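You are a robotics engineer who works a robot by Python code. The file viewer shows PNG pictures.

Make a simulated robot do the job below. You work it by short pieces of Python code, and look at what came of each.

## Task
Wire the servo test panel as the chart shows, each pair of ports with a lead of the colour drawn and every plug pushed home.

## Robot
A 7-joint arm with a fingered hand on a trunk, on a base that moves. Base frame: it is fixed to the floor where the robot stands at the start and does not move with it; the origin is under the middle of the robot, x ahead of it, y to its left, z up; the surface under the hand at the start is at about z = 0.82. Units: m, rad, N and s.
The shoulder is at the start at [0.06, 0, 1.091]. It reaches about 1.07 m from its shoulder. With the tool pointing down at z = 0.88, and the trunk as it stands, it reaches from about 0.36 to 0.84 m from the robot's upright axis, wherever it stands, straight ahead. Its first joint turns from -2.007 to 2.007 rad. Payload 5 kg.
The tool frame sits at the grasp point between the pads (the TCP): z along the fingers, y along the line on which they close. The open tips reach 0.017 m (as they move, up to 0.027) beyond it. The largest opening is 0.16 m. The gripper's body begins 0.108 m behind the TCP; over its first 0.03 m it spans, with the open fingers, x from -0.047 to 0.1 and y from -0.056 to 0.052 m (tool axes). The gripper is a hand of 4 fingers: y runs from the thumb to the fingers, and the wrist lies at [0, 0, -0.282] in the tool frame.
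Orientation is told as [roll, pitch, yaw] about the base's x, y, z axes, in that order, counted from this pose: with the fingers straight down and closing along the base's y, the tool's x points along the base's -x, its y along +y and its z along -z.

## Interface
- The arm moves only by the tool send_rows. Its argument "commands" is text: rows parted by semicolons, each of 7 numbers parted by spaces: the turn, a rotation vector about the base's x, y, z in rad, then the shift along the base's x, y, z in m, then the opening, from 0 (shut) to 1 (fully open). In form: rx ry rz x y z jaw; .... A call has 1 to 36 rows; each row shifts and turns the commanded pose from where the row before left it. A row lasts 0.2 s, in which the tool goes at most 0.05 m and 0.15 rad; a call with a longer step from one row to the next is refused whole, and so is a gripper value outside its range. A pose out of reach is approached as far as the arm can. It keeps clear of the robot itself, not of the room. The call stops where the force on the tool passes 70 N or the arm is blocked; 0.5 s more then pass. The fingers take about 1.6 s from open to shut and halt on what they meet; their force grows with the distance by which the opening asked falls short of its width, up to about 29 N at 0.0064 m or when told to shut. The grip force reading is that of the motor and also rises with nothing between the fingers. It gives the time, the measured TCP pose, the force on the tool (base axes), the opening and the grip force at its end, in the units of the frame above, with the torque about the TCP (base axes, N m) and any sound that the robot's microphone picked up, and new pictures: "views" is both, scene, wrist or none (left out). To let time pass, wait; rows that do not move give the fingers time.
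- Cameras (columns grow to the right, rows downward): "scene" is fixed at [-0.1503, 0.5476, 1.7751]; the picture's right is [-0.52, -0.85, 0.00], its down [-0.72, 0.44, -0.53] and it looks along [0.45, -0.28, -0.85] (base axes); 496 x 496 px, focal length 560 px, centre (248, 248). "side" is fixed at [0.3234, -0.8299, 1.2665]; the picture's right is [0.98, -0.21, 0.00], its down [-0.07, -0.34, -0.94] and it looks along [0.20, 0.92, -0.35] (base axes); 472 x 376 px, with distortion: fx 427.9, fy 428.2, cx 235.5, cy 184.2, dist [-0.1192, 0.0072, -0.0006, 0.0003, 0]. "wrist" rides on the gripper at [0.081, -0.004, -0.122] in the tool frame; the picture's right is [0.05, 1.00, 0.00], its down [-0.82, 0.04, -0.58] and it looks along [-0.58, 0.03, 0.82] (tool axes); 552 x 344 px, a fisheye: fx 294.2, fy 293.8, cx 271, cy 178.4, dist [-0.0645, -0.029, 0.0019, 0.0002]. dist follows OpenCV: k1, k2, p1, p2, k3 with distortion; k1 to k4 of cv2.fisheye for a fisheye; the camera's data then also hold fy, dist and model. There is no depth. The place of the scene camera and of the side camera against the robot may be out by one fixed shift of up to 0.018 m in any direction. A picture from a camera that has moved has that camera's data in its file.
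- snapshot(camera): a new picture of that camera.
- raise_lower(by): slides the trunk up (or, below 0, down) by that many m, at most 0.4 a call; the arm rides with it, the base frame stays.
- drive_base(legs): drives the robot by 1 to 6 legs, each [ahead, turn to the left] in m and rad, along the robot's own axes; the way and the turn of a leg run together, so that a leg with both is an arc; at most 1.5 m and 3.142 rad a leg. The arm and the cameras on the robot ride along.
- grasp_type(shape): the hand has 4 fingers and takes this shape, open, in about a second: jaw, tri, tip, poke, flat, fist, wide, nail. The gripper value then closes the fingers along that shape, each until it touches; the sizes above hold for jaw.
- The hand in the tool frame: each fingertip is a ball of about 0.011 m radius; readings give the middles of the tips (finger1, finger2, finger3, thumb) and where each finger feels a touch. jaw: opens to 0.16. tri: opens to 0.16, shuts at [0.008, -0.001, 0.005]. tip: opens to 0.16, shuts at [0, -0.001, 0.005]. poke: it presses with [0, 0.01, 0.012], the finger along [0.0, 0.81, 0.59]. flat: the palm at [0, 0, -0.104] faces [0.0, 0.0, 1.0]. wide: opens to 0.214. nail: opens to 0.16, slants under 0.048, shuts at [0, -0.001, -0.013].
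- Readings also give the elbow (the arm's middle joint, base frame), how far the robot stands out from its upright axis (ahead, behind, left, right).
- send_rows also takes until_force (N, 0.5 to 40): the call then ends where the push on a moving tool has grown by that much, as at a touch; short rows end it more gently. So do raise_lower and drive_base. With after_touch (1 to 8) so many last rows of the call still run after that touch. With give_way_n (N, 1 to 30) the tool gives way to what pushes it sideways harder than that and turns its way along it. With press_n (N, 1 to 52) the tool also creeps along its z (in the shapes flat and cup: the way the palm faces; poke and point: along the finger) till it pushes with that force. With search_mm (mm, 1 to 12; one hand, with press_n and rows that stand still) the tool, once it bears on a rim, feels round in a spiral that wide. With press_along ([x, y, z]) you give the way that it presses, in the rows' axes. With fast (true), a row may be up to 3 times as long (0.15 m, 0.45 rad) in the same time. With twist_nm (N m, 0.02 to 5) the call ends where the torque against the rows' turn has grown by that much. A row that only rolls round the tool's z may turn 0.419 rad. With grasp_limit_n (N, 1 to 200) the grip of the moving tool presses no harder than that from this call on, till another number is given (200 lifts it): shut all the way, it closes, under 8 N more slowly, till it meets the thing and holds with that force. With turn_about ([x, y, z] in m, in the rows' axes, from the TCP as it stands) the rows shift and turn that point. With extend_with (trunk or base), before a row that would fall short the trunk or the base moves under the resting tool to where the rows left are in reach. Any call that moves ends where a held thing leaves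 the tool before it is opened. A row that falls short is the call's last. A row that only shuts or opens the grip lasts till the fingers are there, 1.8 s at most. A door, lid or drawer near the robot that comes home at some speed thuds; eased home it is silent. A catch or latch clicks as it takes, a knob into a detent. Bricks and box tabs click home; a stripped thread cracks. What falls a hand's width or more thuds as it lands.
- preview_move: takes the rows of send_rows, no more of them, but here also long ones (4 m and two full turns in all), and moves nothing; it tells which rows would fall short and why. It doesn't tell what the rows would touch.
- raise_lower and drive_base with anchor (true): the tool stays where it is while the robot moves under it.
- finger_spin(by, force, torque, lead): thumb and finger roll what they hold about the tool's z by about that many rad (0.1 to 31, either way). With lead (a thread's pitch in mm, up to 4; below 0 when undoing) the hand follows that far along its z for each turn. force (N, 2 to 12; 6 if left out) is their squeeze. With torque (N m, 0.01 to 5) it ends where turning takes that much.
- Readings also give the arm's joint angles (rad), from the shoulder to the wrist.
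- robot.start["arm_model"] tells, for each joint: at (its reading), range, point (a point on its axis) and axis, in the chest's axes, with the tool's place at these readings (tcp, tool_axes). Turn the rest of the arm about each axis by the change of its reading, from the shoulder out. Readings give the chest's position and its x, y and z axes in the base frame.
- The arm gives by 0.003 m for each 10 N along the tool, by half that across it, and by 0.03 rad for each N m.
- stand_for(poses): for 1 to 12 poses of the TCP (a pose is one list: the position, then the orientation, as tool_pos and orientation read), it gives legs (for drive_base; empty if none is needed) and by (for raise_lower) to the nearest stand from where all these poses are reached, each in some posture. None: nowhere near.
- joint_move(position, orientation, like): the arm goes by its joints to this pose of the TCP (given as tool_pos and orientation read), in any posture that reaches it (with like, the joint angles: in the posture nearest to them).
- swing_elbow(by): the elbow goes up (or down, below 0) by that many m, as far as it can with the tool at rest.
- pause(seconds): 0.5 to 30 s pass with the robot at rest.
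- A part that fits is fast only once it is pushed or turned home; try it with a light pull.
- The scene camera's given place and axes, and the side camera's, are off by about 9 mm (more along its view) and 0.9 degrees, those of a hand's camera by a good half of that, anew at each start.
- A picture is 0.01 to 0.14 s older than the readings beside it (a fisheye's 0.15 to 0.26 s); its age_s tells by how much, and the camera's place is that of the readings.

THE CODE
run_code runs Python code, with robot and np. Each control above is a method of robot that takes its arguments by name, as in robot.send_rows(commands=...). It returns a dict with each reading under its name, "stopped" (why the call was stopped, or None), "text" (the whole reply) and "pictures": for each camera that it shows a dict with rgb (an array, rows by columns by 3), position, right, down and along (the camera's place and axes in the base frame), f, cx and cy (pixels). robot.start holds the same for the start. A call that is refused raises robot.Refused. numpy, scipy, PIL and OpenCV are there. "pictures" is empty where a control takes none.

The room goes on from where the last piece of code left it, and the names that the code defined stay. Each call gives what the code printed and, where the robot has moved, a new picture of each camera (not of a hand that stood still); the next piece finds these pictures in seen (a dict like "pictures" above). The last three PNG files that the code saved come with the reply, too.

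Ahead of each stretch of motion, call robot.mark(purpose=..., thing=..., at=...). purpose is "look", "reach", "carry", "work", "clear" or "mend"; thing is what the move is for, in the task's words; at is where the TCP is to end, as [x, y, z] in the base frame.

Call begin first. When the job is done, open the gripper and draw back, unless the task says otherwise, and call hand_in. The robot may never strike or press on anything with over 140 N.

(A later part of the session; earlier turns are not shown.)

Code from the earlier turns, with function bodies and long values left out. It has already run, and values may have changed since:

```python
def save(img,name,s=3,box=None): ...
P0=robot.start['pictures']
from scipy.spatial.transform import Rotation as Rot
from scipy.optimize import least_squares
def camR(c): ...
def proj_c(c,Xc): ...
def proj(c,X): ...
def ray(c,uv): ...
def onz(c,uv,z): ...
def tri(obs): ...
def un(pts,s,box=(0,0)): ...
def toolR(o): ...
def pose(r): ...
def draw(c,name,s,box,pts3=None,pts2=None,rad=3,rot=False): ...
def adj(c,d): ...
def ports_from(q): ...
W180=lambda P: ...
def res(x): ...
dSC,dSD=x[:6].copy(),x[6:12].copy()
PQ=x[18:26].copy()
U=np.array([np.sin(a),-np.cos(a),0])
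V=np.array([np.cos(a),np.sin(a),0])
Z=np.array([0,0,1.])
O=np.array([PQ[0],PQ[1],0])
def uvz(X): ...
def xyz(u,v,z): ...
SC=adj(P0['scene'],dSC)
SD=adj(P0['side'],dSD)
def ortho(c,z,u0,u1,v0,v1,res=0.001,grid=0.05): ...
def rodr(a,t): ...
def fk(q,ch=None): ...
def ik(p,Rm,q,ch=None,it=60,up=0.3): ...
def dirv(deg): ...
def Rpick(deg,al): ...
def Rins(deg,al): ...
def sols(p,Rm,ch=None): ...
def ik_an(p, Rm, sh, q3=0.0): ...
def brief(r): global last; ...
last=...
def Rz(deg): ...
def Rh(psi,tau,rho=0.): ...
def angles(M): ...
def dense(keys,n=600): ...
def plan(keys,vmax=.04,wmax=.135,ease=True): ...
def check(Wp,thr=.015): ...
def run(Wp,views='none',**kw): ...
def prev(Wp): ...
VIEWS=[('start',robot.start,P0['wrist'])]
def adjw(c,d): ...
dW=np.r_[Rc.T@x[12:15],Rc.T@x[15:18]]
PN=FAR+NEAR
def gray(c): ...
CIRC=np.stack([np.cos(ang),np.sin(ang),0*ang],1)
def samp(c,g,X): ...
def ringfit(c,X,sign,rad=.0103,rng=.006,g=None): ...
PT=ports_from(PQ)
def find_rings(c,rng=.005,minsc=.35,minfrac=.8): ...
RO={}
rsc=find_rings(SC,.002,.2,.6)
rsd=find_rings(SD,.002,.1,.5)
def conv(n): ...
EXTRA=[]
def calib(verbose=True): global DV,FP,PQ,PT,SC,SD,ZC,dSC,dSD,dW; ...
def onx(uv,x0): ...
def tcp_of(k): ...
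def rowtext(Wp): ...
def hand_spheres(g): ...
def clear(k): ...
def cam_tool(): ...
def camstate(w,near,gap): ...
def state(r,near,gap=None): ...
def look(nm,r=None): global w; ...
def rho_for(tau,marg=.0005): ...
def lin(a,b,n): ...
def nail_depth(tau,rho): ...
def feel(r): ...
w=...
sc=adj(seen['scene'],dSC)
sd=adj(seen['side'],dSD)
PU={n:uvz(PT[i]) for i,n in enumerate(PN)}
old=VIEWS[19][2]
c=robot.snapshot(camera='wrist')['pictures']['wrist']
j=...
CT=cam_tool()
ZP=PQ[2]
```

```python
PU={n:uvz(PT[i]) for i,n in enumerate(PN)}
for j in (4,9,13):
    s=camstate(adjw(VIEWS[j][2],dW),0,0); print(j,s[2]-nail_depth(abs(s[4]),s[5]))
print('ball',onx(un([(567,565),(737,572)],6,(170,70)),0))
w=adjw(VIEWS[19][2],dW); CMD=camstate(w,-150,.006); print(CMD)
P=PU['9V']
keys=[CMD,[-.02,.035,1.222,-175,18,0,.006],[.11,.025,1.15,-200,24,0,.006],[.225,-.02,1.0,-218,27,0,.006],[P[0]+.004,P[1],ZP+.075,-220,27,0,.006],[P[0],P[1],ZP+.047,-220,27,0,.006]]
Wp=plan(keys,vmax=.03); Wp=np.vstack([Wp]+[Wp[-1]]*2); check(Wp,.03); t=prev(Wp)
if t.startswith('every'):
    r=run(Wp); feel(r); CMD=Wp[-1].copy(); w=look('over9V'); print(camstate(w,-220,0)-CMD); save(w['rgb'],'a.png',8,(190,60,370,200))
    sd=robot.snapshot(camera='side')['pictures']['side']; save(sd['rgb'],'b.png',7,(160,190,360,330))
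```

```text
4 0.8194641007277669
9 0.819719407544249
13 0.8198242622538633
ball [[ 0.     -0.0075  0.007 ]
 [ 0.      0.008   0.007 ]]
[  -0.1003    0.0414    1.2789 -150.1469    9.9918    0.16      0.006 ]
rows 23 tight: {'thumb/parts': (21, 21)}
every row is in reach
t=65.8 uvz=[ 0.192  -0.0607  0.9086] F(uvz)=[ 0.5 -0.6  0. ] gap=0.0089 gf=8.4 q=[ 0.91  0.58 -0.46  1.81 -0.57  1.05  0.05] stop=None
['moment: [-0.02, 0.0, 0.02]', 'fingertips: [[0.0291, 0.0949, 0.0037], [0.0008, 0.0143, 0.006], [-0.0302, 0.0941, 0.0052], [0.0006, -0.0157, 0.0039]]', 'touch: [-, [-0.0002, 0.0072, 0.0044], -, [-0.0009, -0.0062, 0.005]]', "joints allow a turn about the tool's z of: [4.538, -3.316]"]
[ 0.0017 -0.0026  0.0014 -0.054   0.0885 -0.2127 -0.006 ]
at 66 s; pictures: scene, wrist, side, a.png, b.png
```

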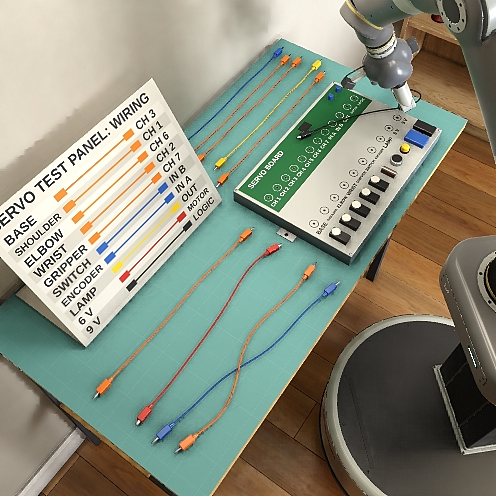

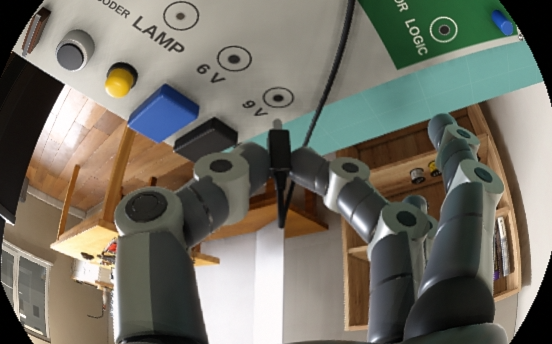

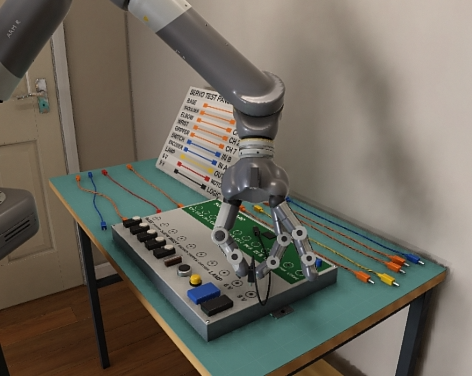

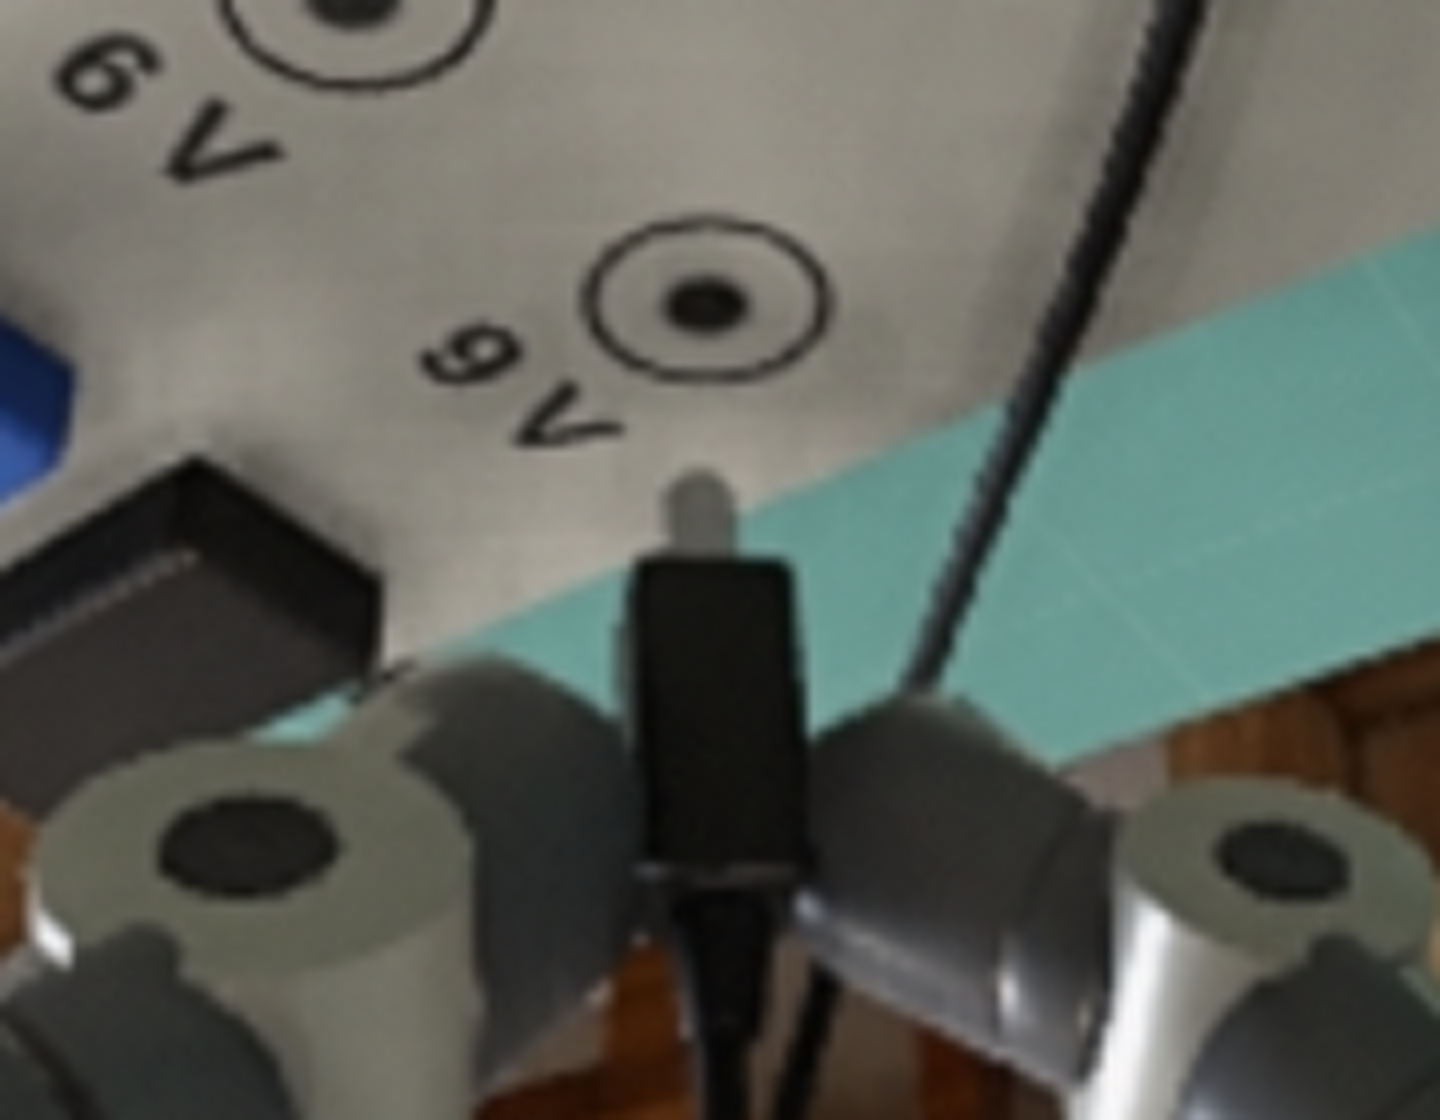

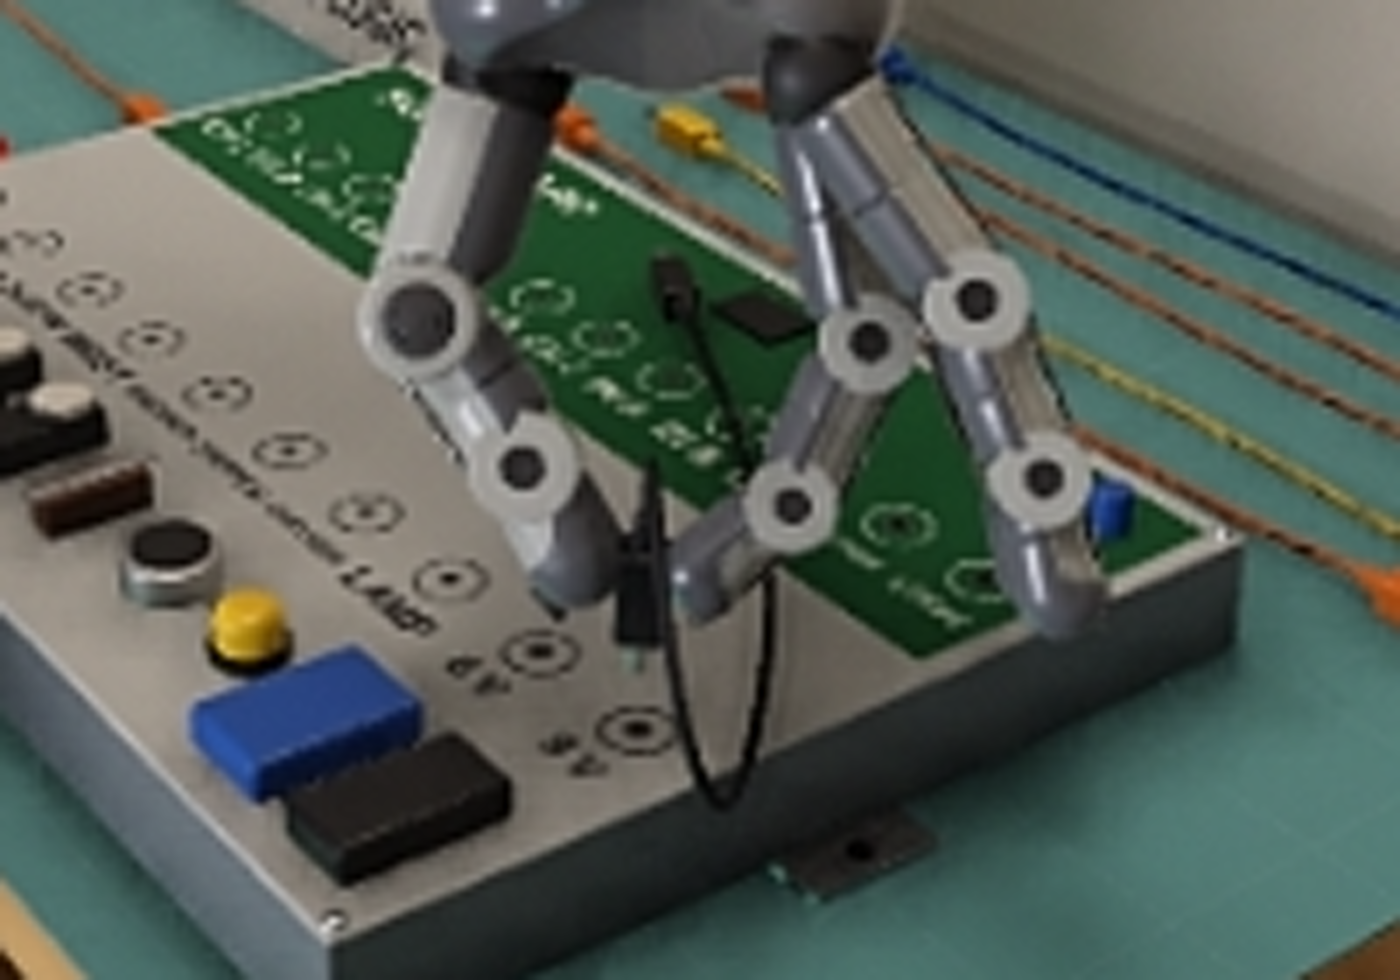

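```python
def refine(w,rng=.005,verbose=True):
    ob=find_rings(w,rng,minsc=.3,minfrac=.7)
    if not ob: return w,ob
    X=PT[list(ob)]; q=np.array(list(ob.values()))
    f=lambda d:np.r_[(proj(adj(w,d),X)-q).ravel()/.15,d[:3]/.001,d[3:]/.002]
    s=least_squares(f,np.zeros(6),x_scale=.001,loss='soft_l1')
    if verbose: print('rings',[PN[i] for i in ob],'d',(s.x*1000).round(1),'rms %.2f'%(np.sqrt((s.fun[:-6]**2).mean())*.15))
    return adj(w,s.x),ob
wr,ob=refine(w); RO[len(VIEWS)-1]=ob
bx=(190,60); tip=un((700,494),8,bx)
sd=adj(seen['side'],dSD); sd['rgb']=seen['side']['rgb']
print('side 9V pred',proj(sd,PT[21]),un((638,730),7,(160,190)))
T=tri([(wr,tip),(sd,un((633,668),7,(160,190)))]); print('tip by two cams',uvz(T)-PU['9V'])
s=camstate(wr,-220,.006); print(s-np.r_[PU['9V'],0,0,0,0])
def hv(X,deg): X=np.atleast_2d(X); return np.stack([X@dirv(deg),X@dirv(deg-90),X[:,2]],1)
for z in (.012,.014,.016,.018): print(z,hv(onz(wr,tip,ZP+z)-PT[21],140))
# body edges on the face toward the camera, plane h=+6mm
def onplane(c,uv,X0,n):
    d=ray(c,uv); return c['position']+d*(((X0-c['position'])@n)/(d@n))[:,None]
print(hv(onplane(wr,un([(634,560),(792,560),(636,875),(812,875)],8,bx),T+.006*dirv(140),dirv(140))-PT[21],140))
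print(hv(onplane(wr,un([(700,494),(700,550),(722,890),(727,1030)],8,bx),T,dirv(140))-PT[21],140))
```

```text
rings ['LOGIC', '6V', '9V'] d [ 0.3  0.9 -0.5 -0.9  7.9 10.6] rms 0.31
side 9V pred [[250.8476 294.0356]] [250.6429 293.7857]
tip by two cams [-0.0001 -0.0011  0.0184]
[   0.0017   -0.0014    0.0483 -219.4497   27.2696   -0.6324    0.006 ]
0.012 [[-0.0086  0.0004  0.012 ]]
0.014 [[-0.0061  0.0002  0.014 ]]
0.016 [[-0.0036  0.0001  0.016 ]]
0.018 [[-0.0011 -0.0001  0.018 ]]
[[ 0.0054 -0.0049  0.0294]
 [ 0.0054  0.006   0.0286]
 [ 0.0054 -0.004   0.0542]
 [ 0.0054  0.0072  0.0535]]
[[-0.0006 -0.0001  0.0184]
 [-0.0006 -0.      0.0236]
 [-0.0006  0.0019  0.0517]
 [-0.0006  0.0024  0.0619]]
at 66 s; pictures: none, as the robot has not moved
```

```python
def ringfit(c,X,sign,rad=.009,rng=.006,g=None):
    g=gray(c) if g is None else g
    best=X.copy(); br=rad
    for rg,st,rads in ((rng,.0006,[rad]),(.0009,.00015,[rad-.0004,rad,rad+.0004]),(.00015,.00005,None)):
        o=np.arange(-rg,rg+1e-9,st); uu,vv=np.meshgrid(o,o); C=best+uu.reshape(-1,1)*U+vv.reshape(-1,1)*V; top=None
        for ra in (rads or [br-.0002,br,br+.0002]):
            f=lambda rr:samp(c,g,C[:,None,:]+rr*CIRC[None])
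            d=sign*(f(ra)-.5*(f(ra-.002)+f(ra+.002))); sc=np.tanh(d/60).mean(1); i=sc.argmax()
            if top is None or sc[i]>top[0]: top=(sc[i],C[i],ra,(d[i]>8).mean())
        _,best,br,fr=top
    ringfit.r=br
    return best,top[0],fr
for i in (11,20,21,19):
    for rad in (.009,.0098):
        b,s_,f=ringfit(w,PT[i],1 if i<12 else -1,rad); print(PN[i],rad,((uvz(b)-uvz(PT[i]))*1000).round(2),round(s_,2),f,ringfit.r)
g=np.clip((w['rgb'].astype(float)/255)**.5*255,0,255).astype(np.uint8); save(g,'a.png',16,(250,110,310,200))
g=np.clip((sd['rgb'].astype(float)/255)**.6*255,0,255).astype(np.uint8); save(g,'b.png',28,(235,252,270,300))
```

```text
LOGIC 0.009 [ 2.35 -0.65  0.  ] 0.96 1.0 0.009
LOGIC 0.0098 [ 2.35 -0.6   0.  ] 0.95 1.0 0.0092
6V 0.009 [ 0.15 -0.6   0.  ] 0.85 1.0 0.0092
6V 0.0098 [ 0.15 -0.6   0.  ] 0.85 1.0 0.0092
9V 0.009 [-0.1 -0.6  0. ] 0.77 1.0 0.0092
9V 0.0098 [-0.1 -0.6  0. ] 0.77 1.0 0.0092
LAMP 0.009 [ 0.45 -0.65  0.  ] 0.91 1.0 0.0092
LAMP 0.0098 [ 0.45 -0.65  0.  ] 0.91 1.0 0.0092
at 66 s; pictures: a.png, b.png
```

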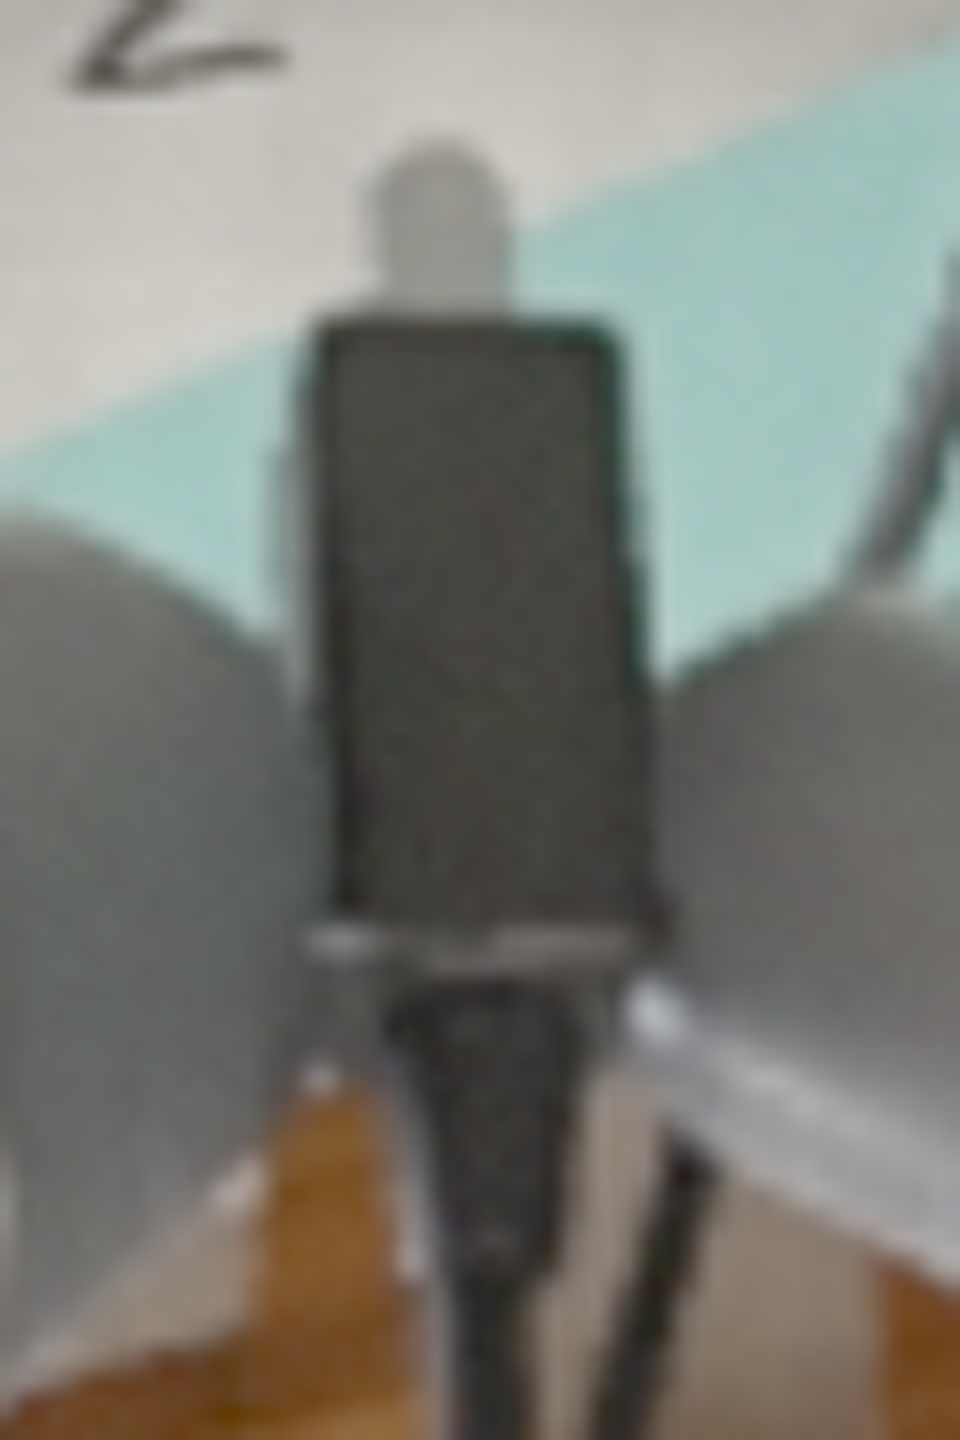

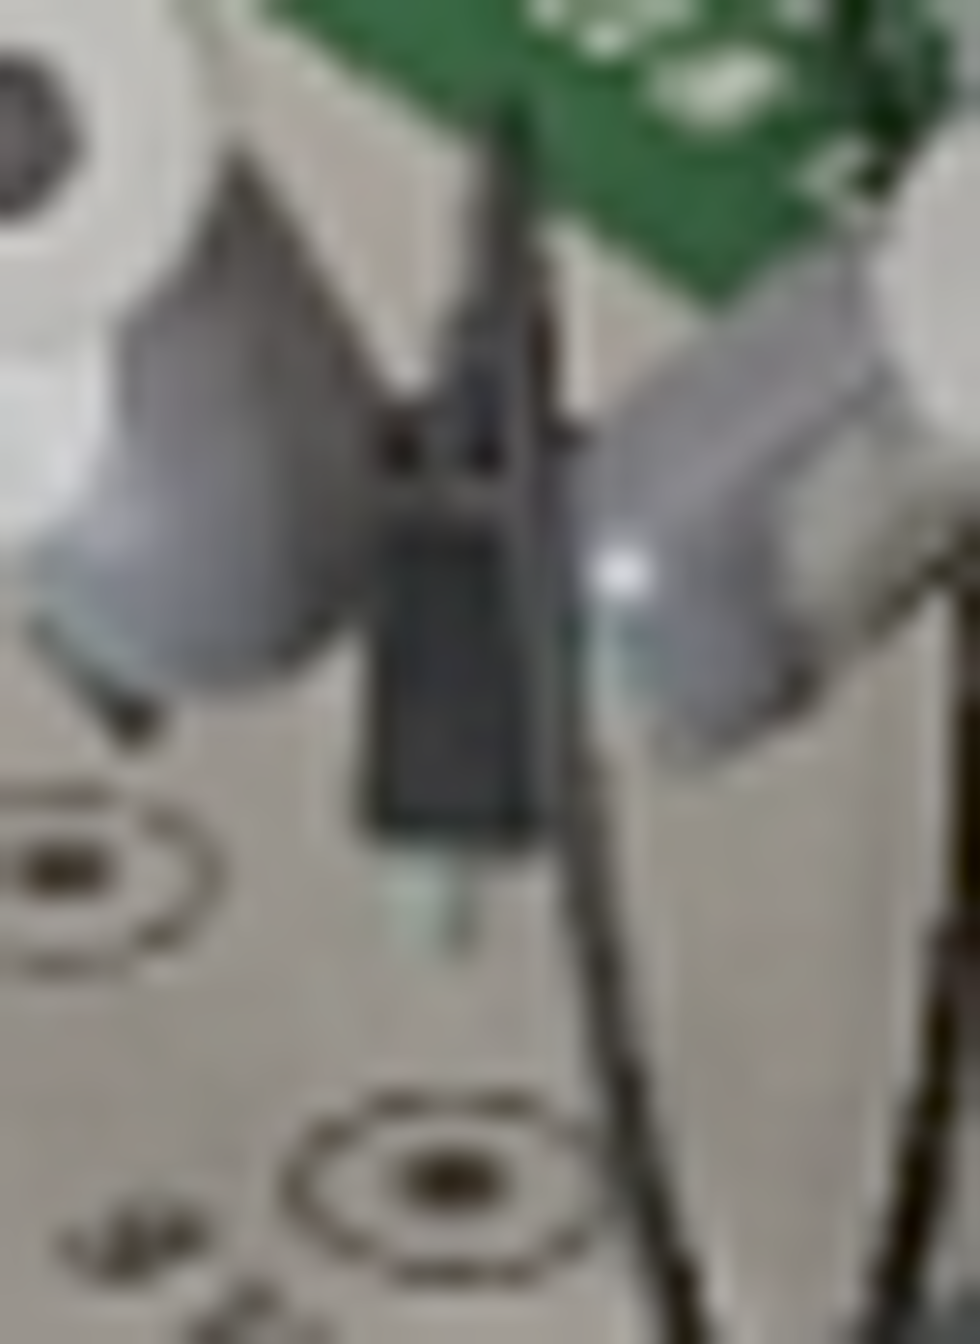

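```python
DP=np.zeros((22,2))
def ports_from(q,dp=None):
    dp=DP if dp is None else dp
    x,y,z,a,sf,sn,du,dv=q
    U=np.array([np.sin(a),-np.cos(a),0]); V=np.array([np.cos(a),np.sin(a),0]); O=np.array([x,y,z])
    return np.array([O+U*sf*(i-5.5)+V*dv/2 for i in range(12)]+[O+U*(sn*(i-4.5)+du)-V*dv/2 for i in range(10)])+dp[:,:1]*U+dp[:,1:]*V
# per-port offsets along the rows, seen by the fixed cameras and the overview
for nm,c,ob in (('scene',SC,rsc),('side',SD,rsd),('w19',adjw(adj(VIEWS[19][2],DV[19]),dW),RO[19])):
    print(nm,[round(float((onz(c,ob[i],ZP)[0]-PT[i])@U*1000),1) if i in ob else None for i in range(22)])
def tip_in_tool(T,k): return Rh(*k[3:6]).T@(T-xyz(*k[:3]))
def key_for_tip(Tt,T,psi,tau,rho,g): return np.r_[uvz(T-Rh(psi,tau,rho)@Tt),psi,tau,rho,g]
s=camstate(w,-220,.006)
hole=onz(w,ob[21] if 21 in ob else RO[len(VIEWS)-1][21],ZP)[0] if False else onz(w,RO[len(VIEWS)-1][21],ZP)[0]
T=onz(w,tip,ZP+.0186)[0]; print('tip-hole',hv(T-hole,140))
Tt=tip_in_tool(T,s); print(Tt)
k=key_for_tip(Tt,hole+Z*.003,-220,27,s[5]+3.2,.006); print(k-s)
robot.mark(purpose='carry',thing='black lead',at=list(tcp_of(k)-Z*.012))
Wp=np.vstack([lin(s,k,3),k,k]); r=run(Wp); feel(r); CMD=k.copy(); w=look('at9V'); print(camstate(w,-220,0)-CMD)
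def gam(img,g=.6): return np.clip((img.astype(float)/255)**g*255,0,255).astype(np.uint8)
save(gam(w['rgb']),'a.png',16,(240,90,320,160))
sd=adj(robot.snapshot(camera='side')['pictures']['side'],dSD); save(gam(sd['rgb']),'b.png',24,(235,268,270,302))
```

```text
scene [-0.2, 0.2, -0.3, -0.4, -0.1, -0.2, -0.5, -0.6, -0.8, -0.6, 0.8, 1.9, 0.1, 0.4, 0.3, 0.3, -0.1, -0.1, -0.2, 0.0, -0.2, 0.2]
side [0.4, 0.2, 0.6, 0.4, 0.0, -0.3, 0.2, -0.1, -0.6, -1.0, 0.7, 1.6, None, None, 0.0, -0.2, 0.7, -0.1, -0.1, -0.1, 0.0, -0.5]
w19 [None, None, 0.1, 0.1, -0.2, 0.6, 0.3, -0.5, -0.2, -0.9, 0.3, None, None, None, None, None, 0.3, 0.1, 0.3, -0.0, -0.1, -0.1]
tip-hole [[-0.001  -0.0004  0.0186]]
[0.0151 0.0002 0.0258]
[-0.0016 -0.0004 -0.0157  0.054  -0.0885  3.2     0.    ]
t=67.0 uvz=[ 0.1898 -0.0593  0.8924] F(uvz)=[0.4 0.  0.5] gap=0.0089 gf=7.8 q=[ 0.89  0.58 -0.47  1.87 -0.56  0.94  0.15] stop=None
['moment: [-0.01, -0.02, 0.03]', 'fingertips: [[0.0291, 0.0949, 0.0037], [0.0008, 0.0143, 0.006], [-0.0302, 0.0941, 0.0052], [0.0006, -0.0157, 0.0039]]', 'touch: [-, [0.0002, 0.0052, 0.0047], -, [-0.001, -0.0061, 0.0052]]', "joints allow a turn about the tool's z of: [4.363, -3.491]"]
[-0.0006  0.0017 -0.001  -0.177   0.02   -0.2331 -0.006 ]
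at 67 s; pictures: scene, wrist, side, a.png, b.png
```

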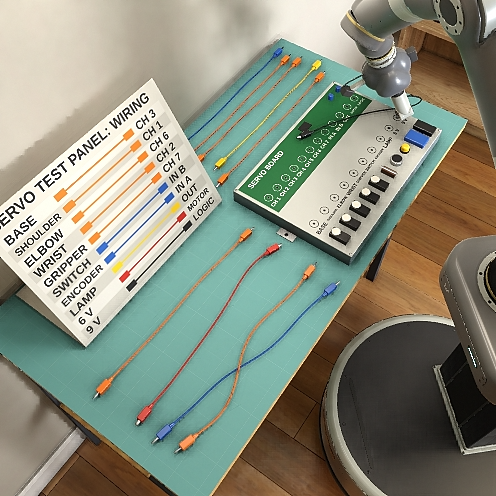

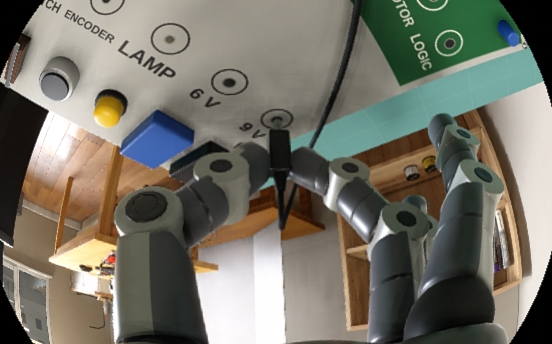

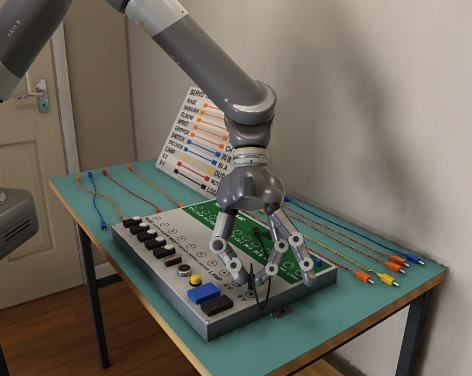

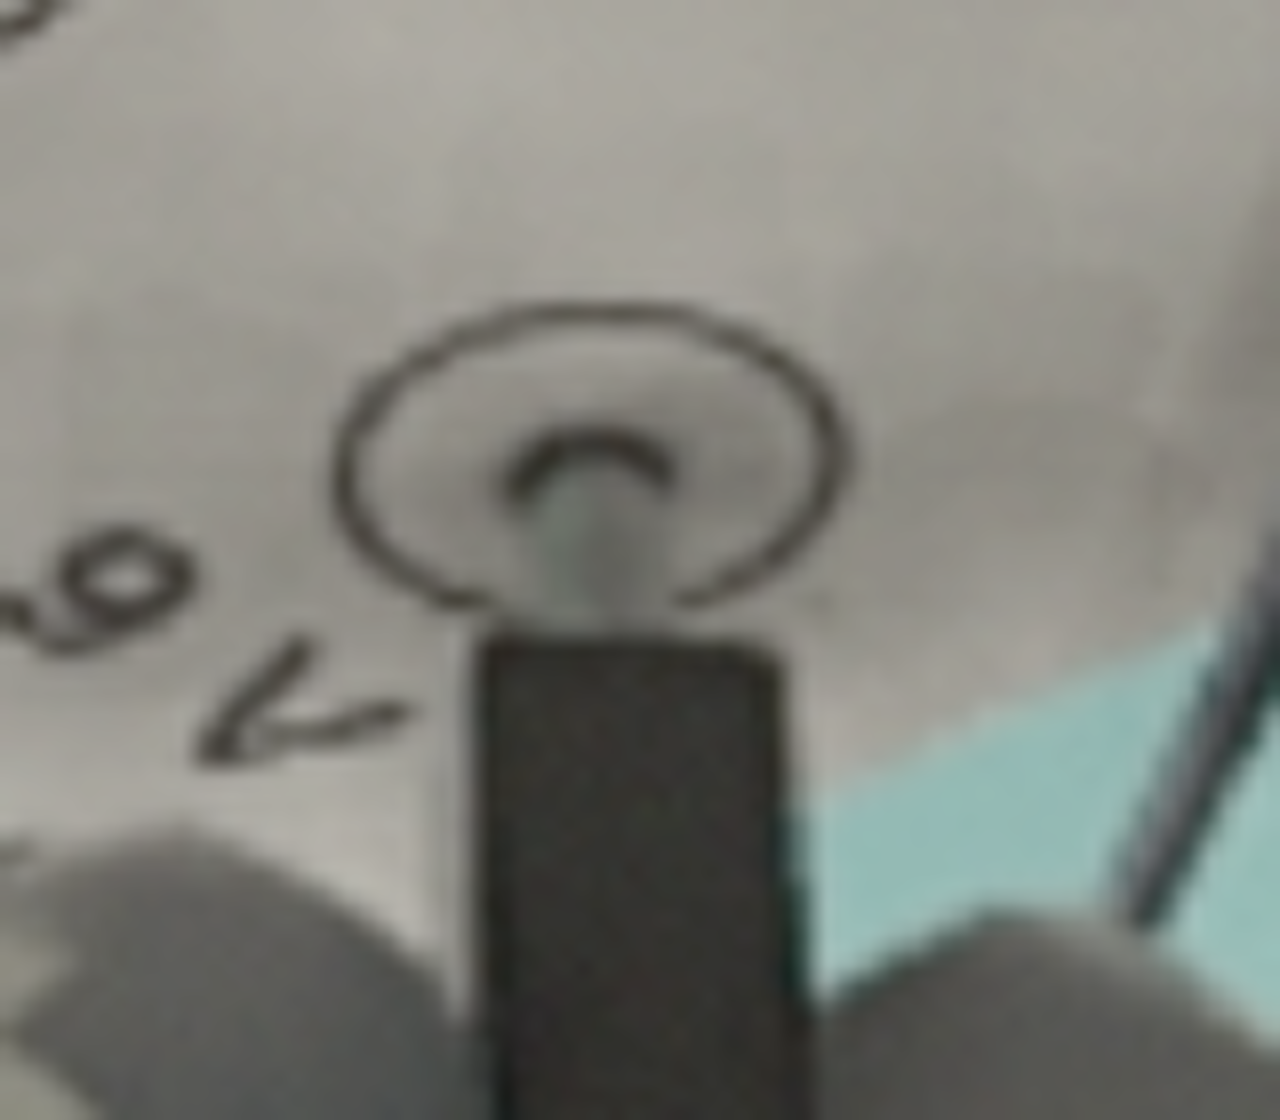

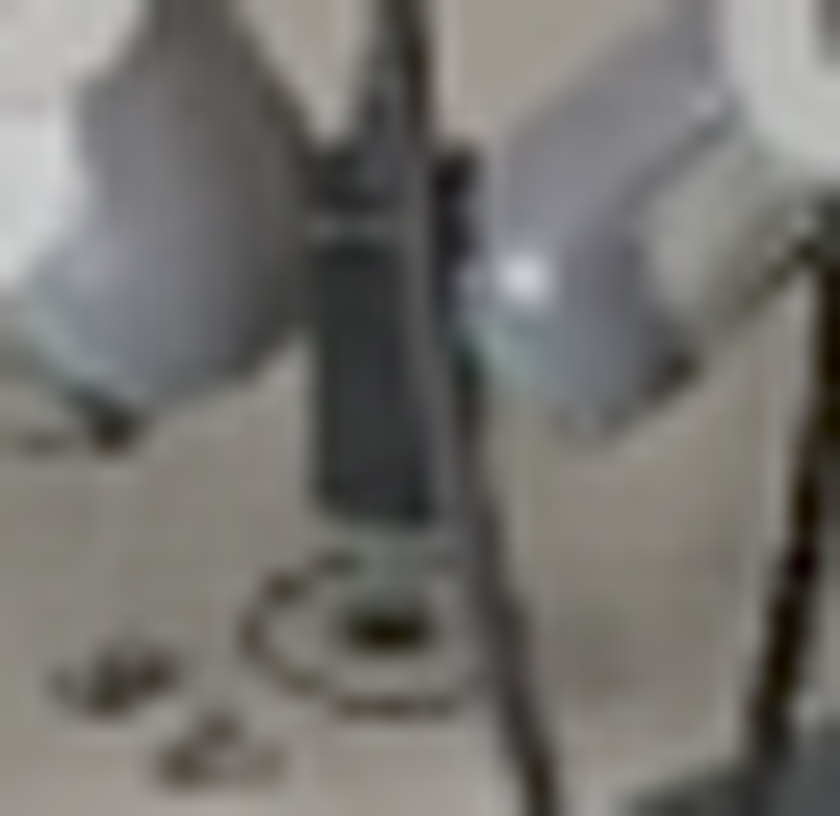

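```python
DP[:12,0]=np.array([.1,.15,.1,0,-.1,-.1,-.2,-.4,-.55,-.8,.6,1.9])*1e-3; PT=ports_from(PQ); PU={n:uvz(PT[i]) for i,n in enumerate(PN)}
robot.mark(purpose='work',thing='black lead',at=list(tcp_of(CMD)-Z*.012))
s0=camstate(w,-220,.006)
r=run(lin(CMD,CMD+[0,0,-.014,0,0,0,0],14),until_force=4); print(r['text'])
w=look('in9V'); s=camstate(w,-220,.006); print(s-s0,s[2]-ZP)
save(gam(w['rgb']),'a.png',16,(240,90,320,160))
sd=adj(robot.snapshot(camera='side')['pictures']['side'],dSD); save(gam(sd['rgb']),'b.png',24,(235,268,270,302))
```

```text
t=69.1 uvz=[ 0.189  -0.0603  0.8869] F(uvz)=[0.4 0.  0.3] gap=0.0093 gf=8.4 q=[ 0.89  0.59 -0.47  1.87 -0.55  0.92  0.16] stop=stopped in row 8: the force on the tool changed by as much as was asked; the commanded pose now lies on the row's line, as far along as the tool got
time_s: 69.1
tool_pos: [0.4644, -0.2537, 0.8869]
orientation: [0.057, -0.469, -1.895]
contact_force: [0.2, -0.4, 0.3]
moment: [-0.01, -0.01, -0.01]
finger_gap: 0.0093
grasp_force: 8.4
shape: tip
fingertips: [[0.0291, 0.0949, 0.0037], [-0.0001, 0.0136, 0.0051], [-0.0302, 0.0941, 0.0052], [0.0006, -0.0157, 0.0039]]
touch: [-, [-0.0002, 0.0063, 0.0053], -, [-0.0007, -0.0068, 0.004]]
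joint angles: [0.887, 0.586, -0.471, 1.871, -0.552, 0.923, 0.157]
elbow: [0.2065, -0.023, 1.3967]
joints allow a turn about the tool's z of: [4.363, -3.491]
trunk travel left (down, up): [-0.701, 0.289]
robot x, y, heading: [-0.0559, -0.1296, 1.16]
stands out: [0.302, 0.302, 0.345, 0.637]
chest position: [-0.0565, -0.1277, 1.0913]
chest axes: [[0.3993, 0.9168, 0.0], [-0.9168, 0.3993, 0.0001], [0.0001, 0.0, 1.0]]
stopped in row 8: the force on the tool changed by as much as was asked; the commanded pose now lies on the row's line, as far along as the tool got
[-0.0002 -0.0017 -0.006  -0.1147 -0.2028  0.1588  0.    ] 0.025716497402617278
at 69 s; pictures: scene, wrist, side, a.png, b.png
```

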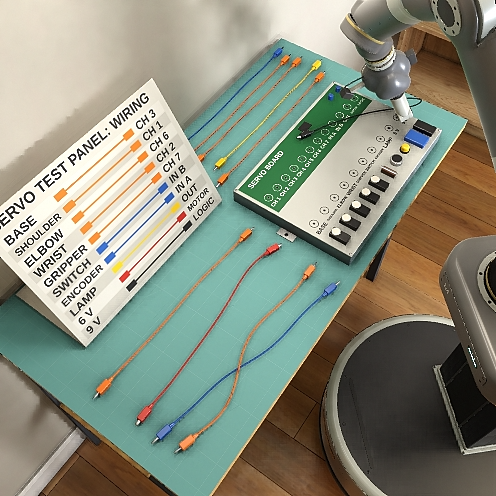

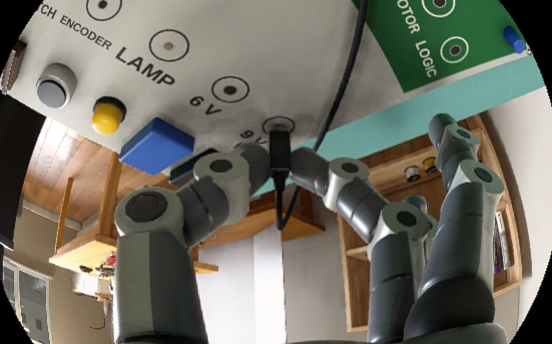

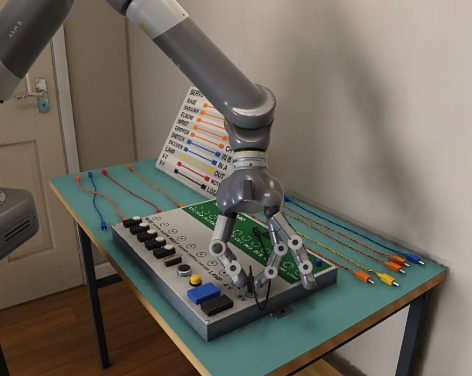

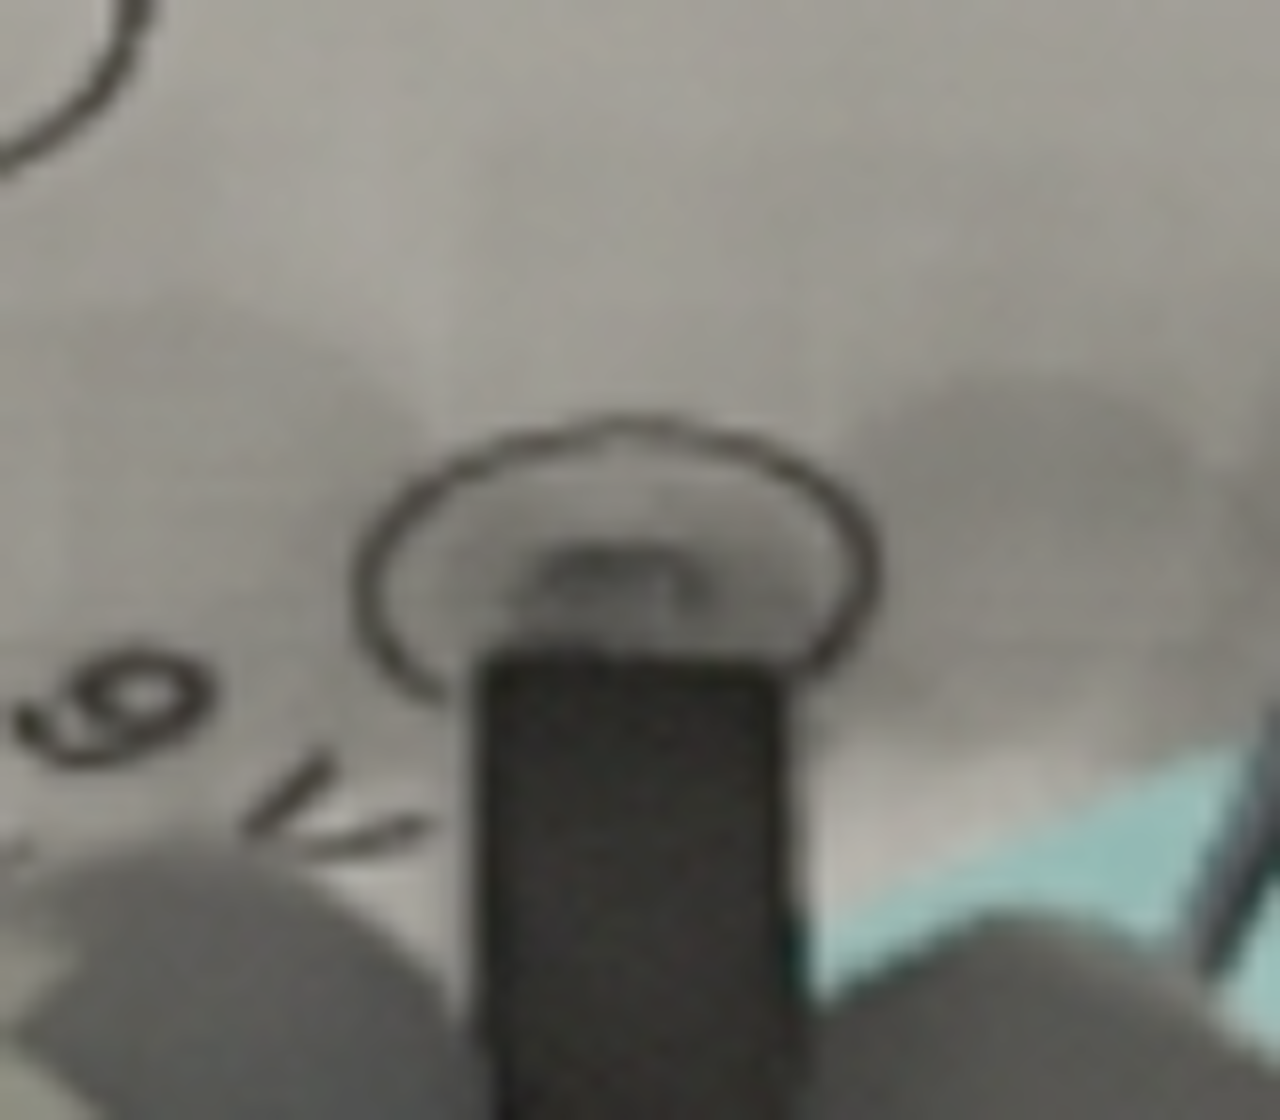

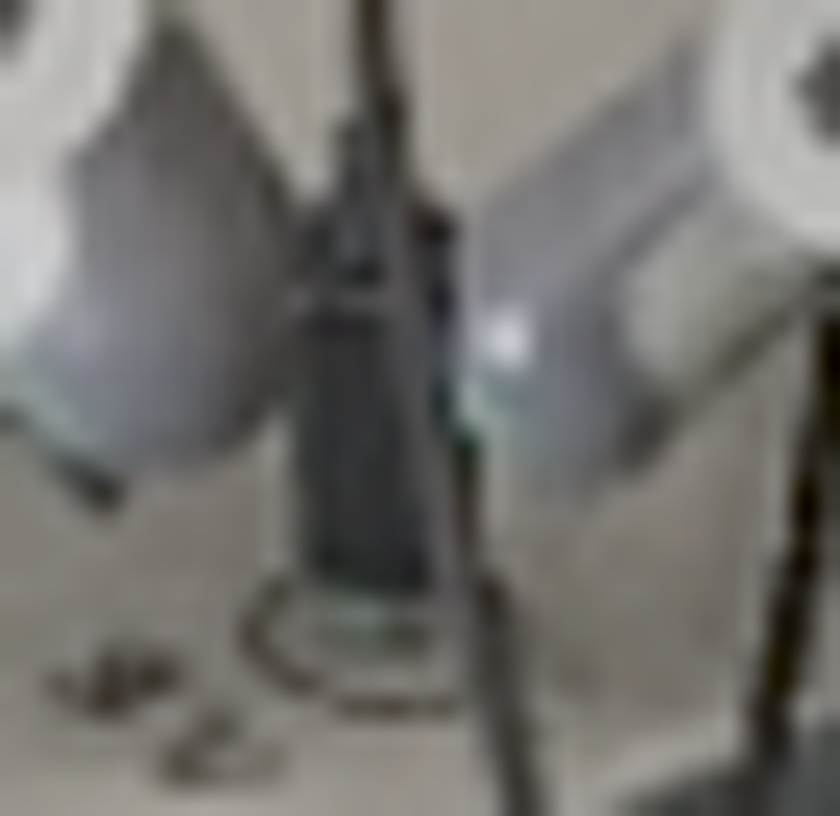

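```python
CMD=s.copy(); yv=uvz(O+dirv(50))
k1=CMD.copy(); k1[:3]+=.001*yv; k1[2]-=.001
Wp=np.vstack([CMD,lin(k1,k1+[0,0,-.009,0,0,0,0],9)])
r=run(Wp,until_force=10); print(r['text'])
w=look('in9V2'); s=camstate(w,-220,.006); print(s-s0,s[2]-ZP)
save(gam(w['rgb']),'a.png',16,(240,90,320,180))
sd=adj(robot.snapshot(camera='side')['pictures']['side'],dSD); save(gam(sd['rgb']),'b.png',24,(235,268,270,302))
```

```text
t=71.5 uvz=[ 0.191  -0.0581  0.879 ] F(uvz)=[ 0.4 -2.2  7.6] gap=0.0102 gf=7.8 q=[ 0.89  0.61 -0.47  1.86 -0.55  0.91  0.16] stop=None
time_s: 71.5
tool_pos: [0.4672, -0.2547, 0.879]
orientation: [0.057, -0.471, -1.896]
contact_force: [-1.9, -1.2, 7.6]
moment: [-0.03, 0.03, -0.01]
finger_gap: 0.0102
grasp_force: 7.8
shape: tip
fingertips: [[0.0291, 0.0949, 0.0037], [-0.0001, 0.0136, 0.0051], [-0.0302, 0.0941, 0.0052], [0.0002, -0.0154, 0.0029]]
touch: [-, [-0.0001, 0.0058, 0.0042], -, [-0.0007, -0.006, 0.0052]]
joint angles: [0.892, 0.606, -0.469, 1.864, -0.545, 0.909, 0.164]
elbow: [0.2129, -0.0242, 1.391]
joints allow a turn about the tool's z of: [4.363, -3.491]
trunk travel left (down, up): [-0.701, 0.289]
robot x, y, heading: [-0.0559, -0.1296, 1.16]
stands out: [0.302, 0.302, 0.345, 0.64]
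chest position: [-0.0569, -0.1276, 1.0913]
chest axes: [[0.3993, 0.9168, 0.0001], [-0.9168, 0.3993, -0.0004], [-0.0004, 0.0001, 1.0]]
heard: snap
[ 0.0008  0.0024 -0.0122  0.0747 -0.0209  0.2108  0.    ] 0.01953663380220816
at 71 s; pictures: scene, wrist, side, a.png, b.png
```

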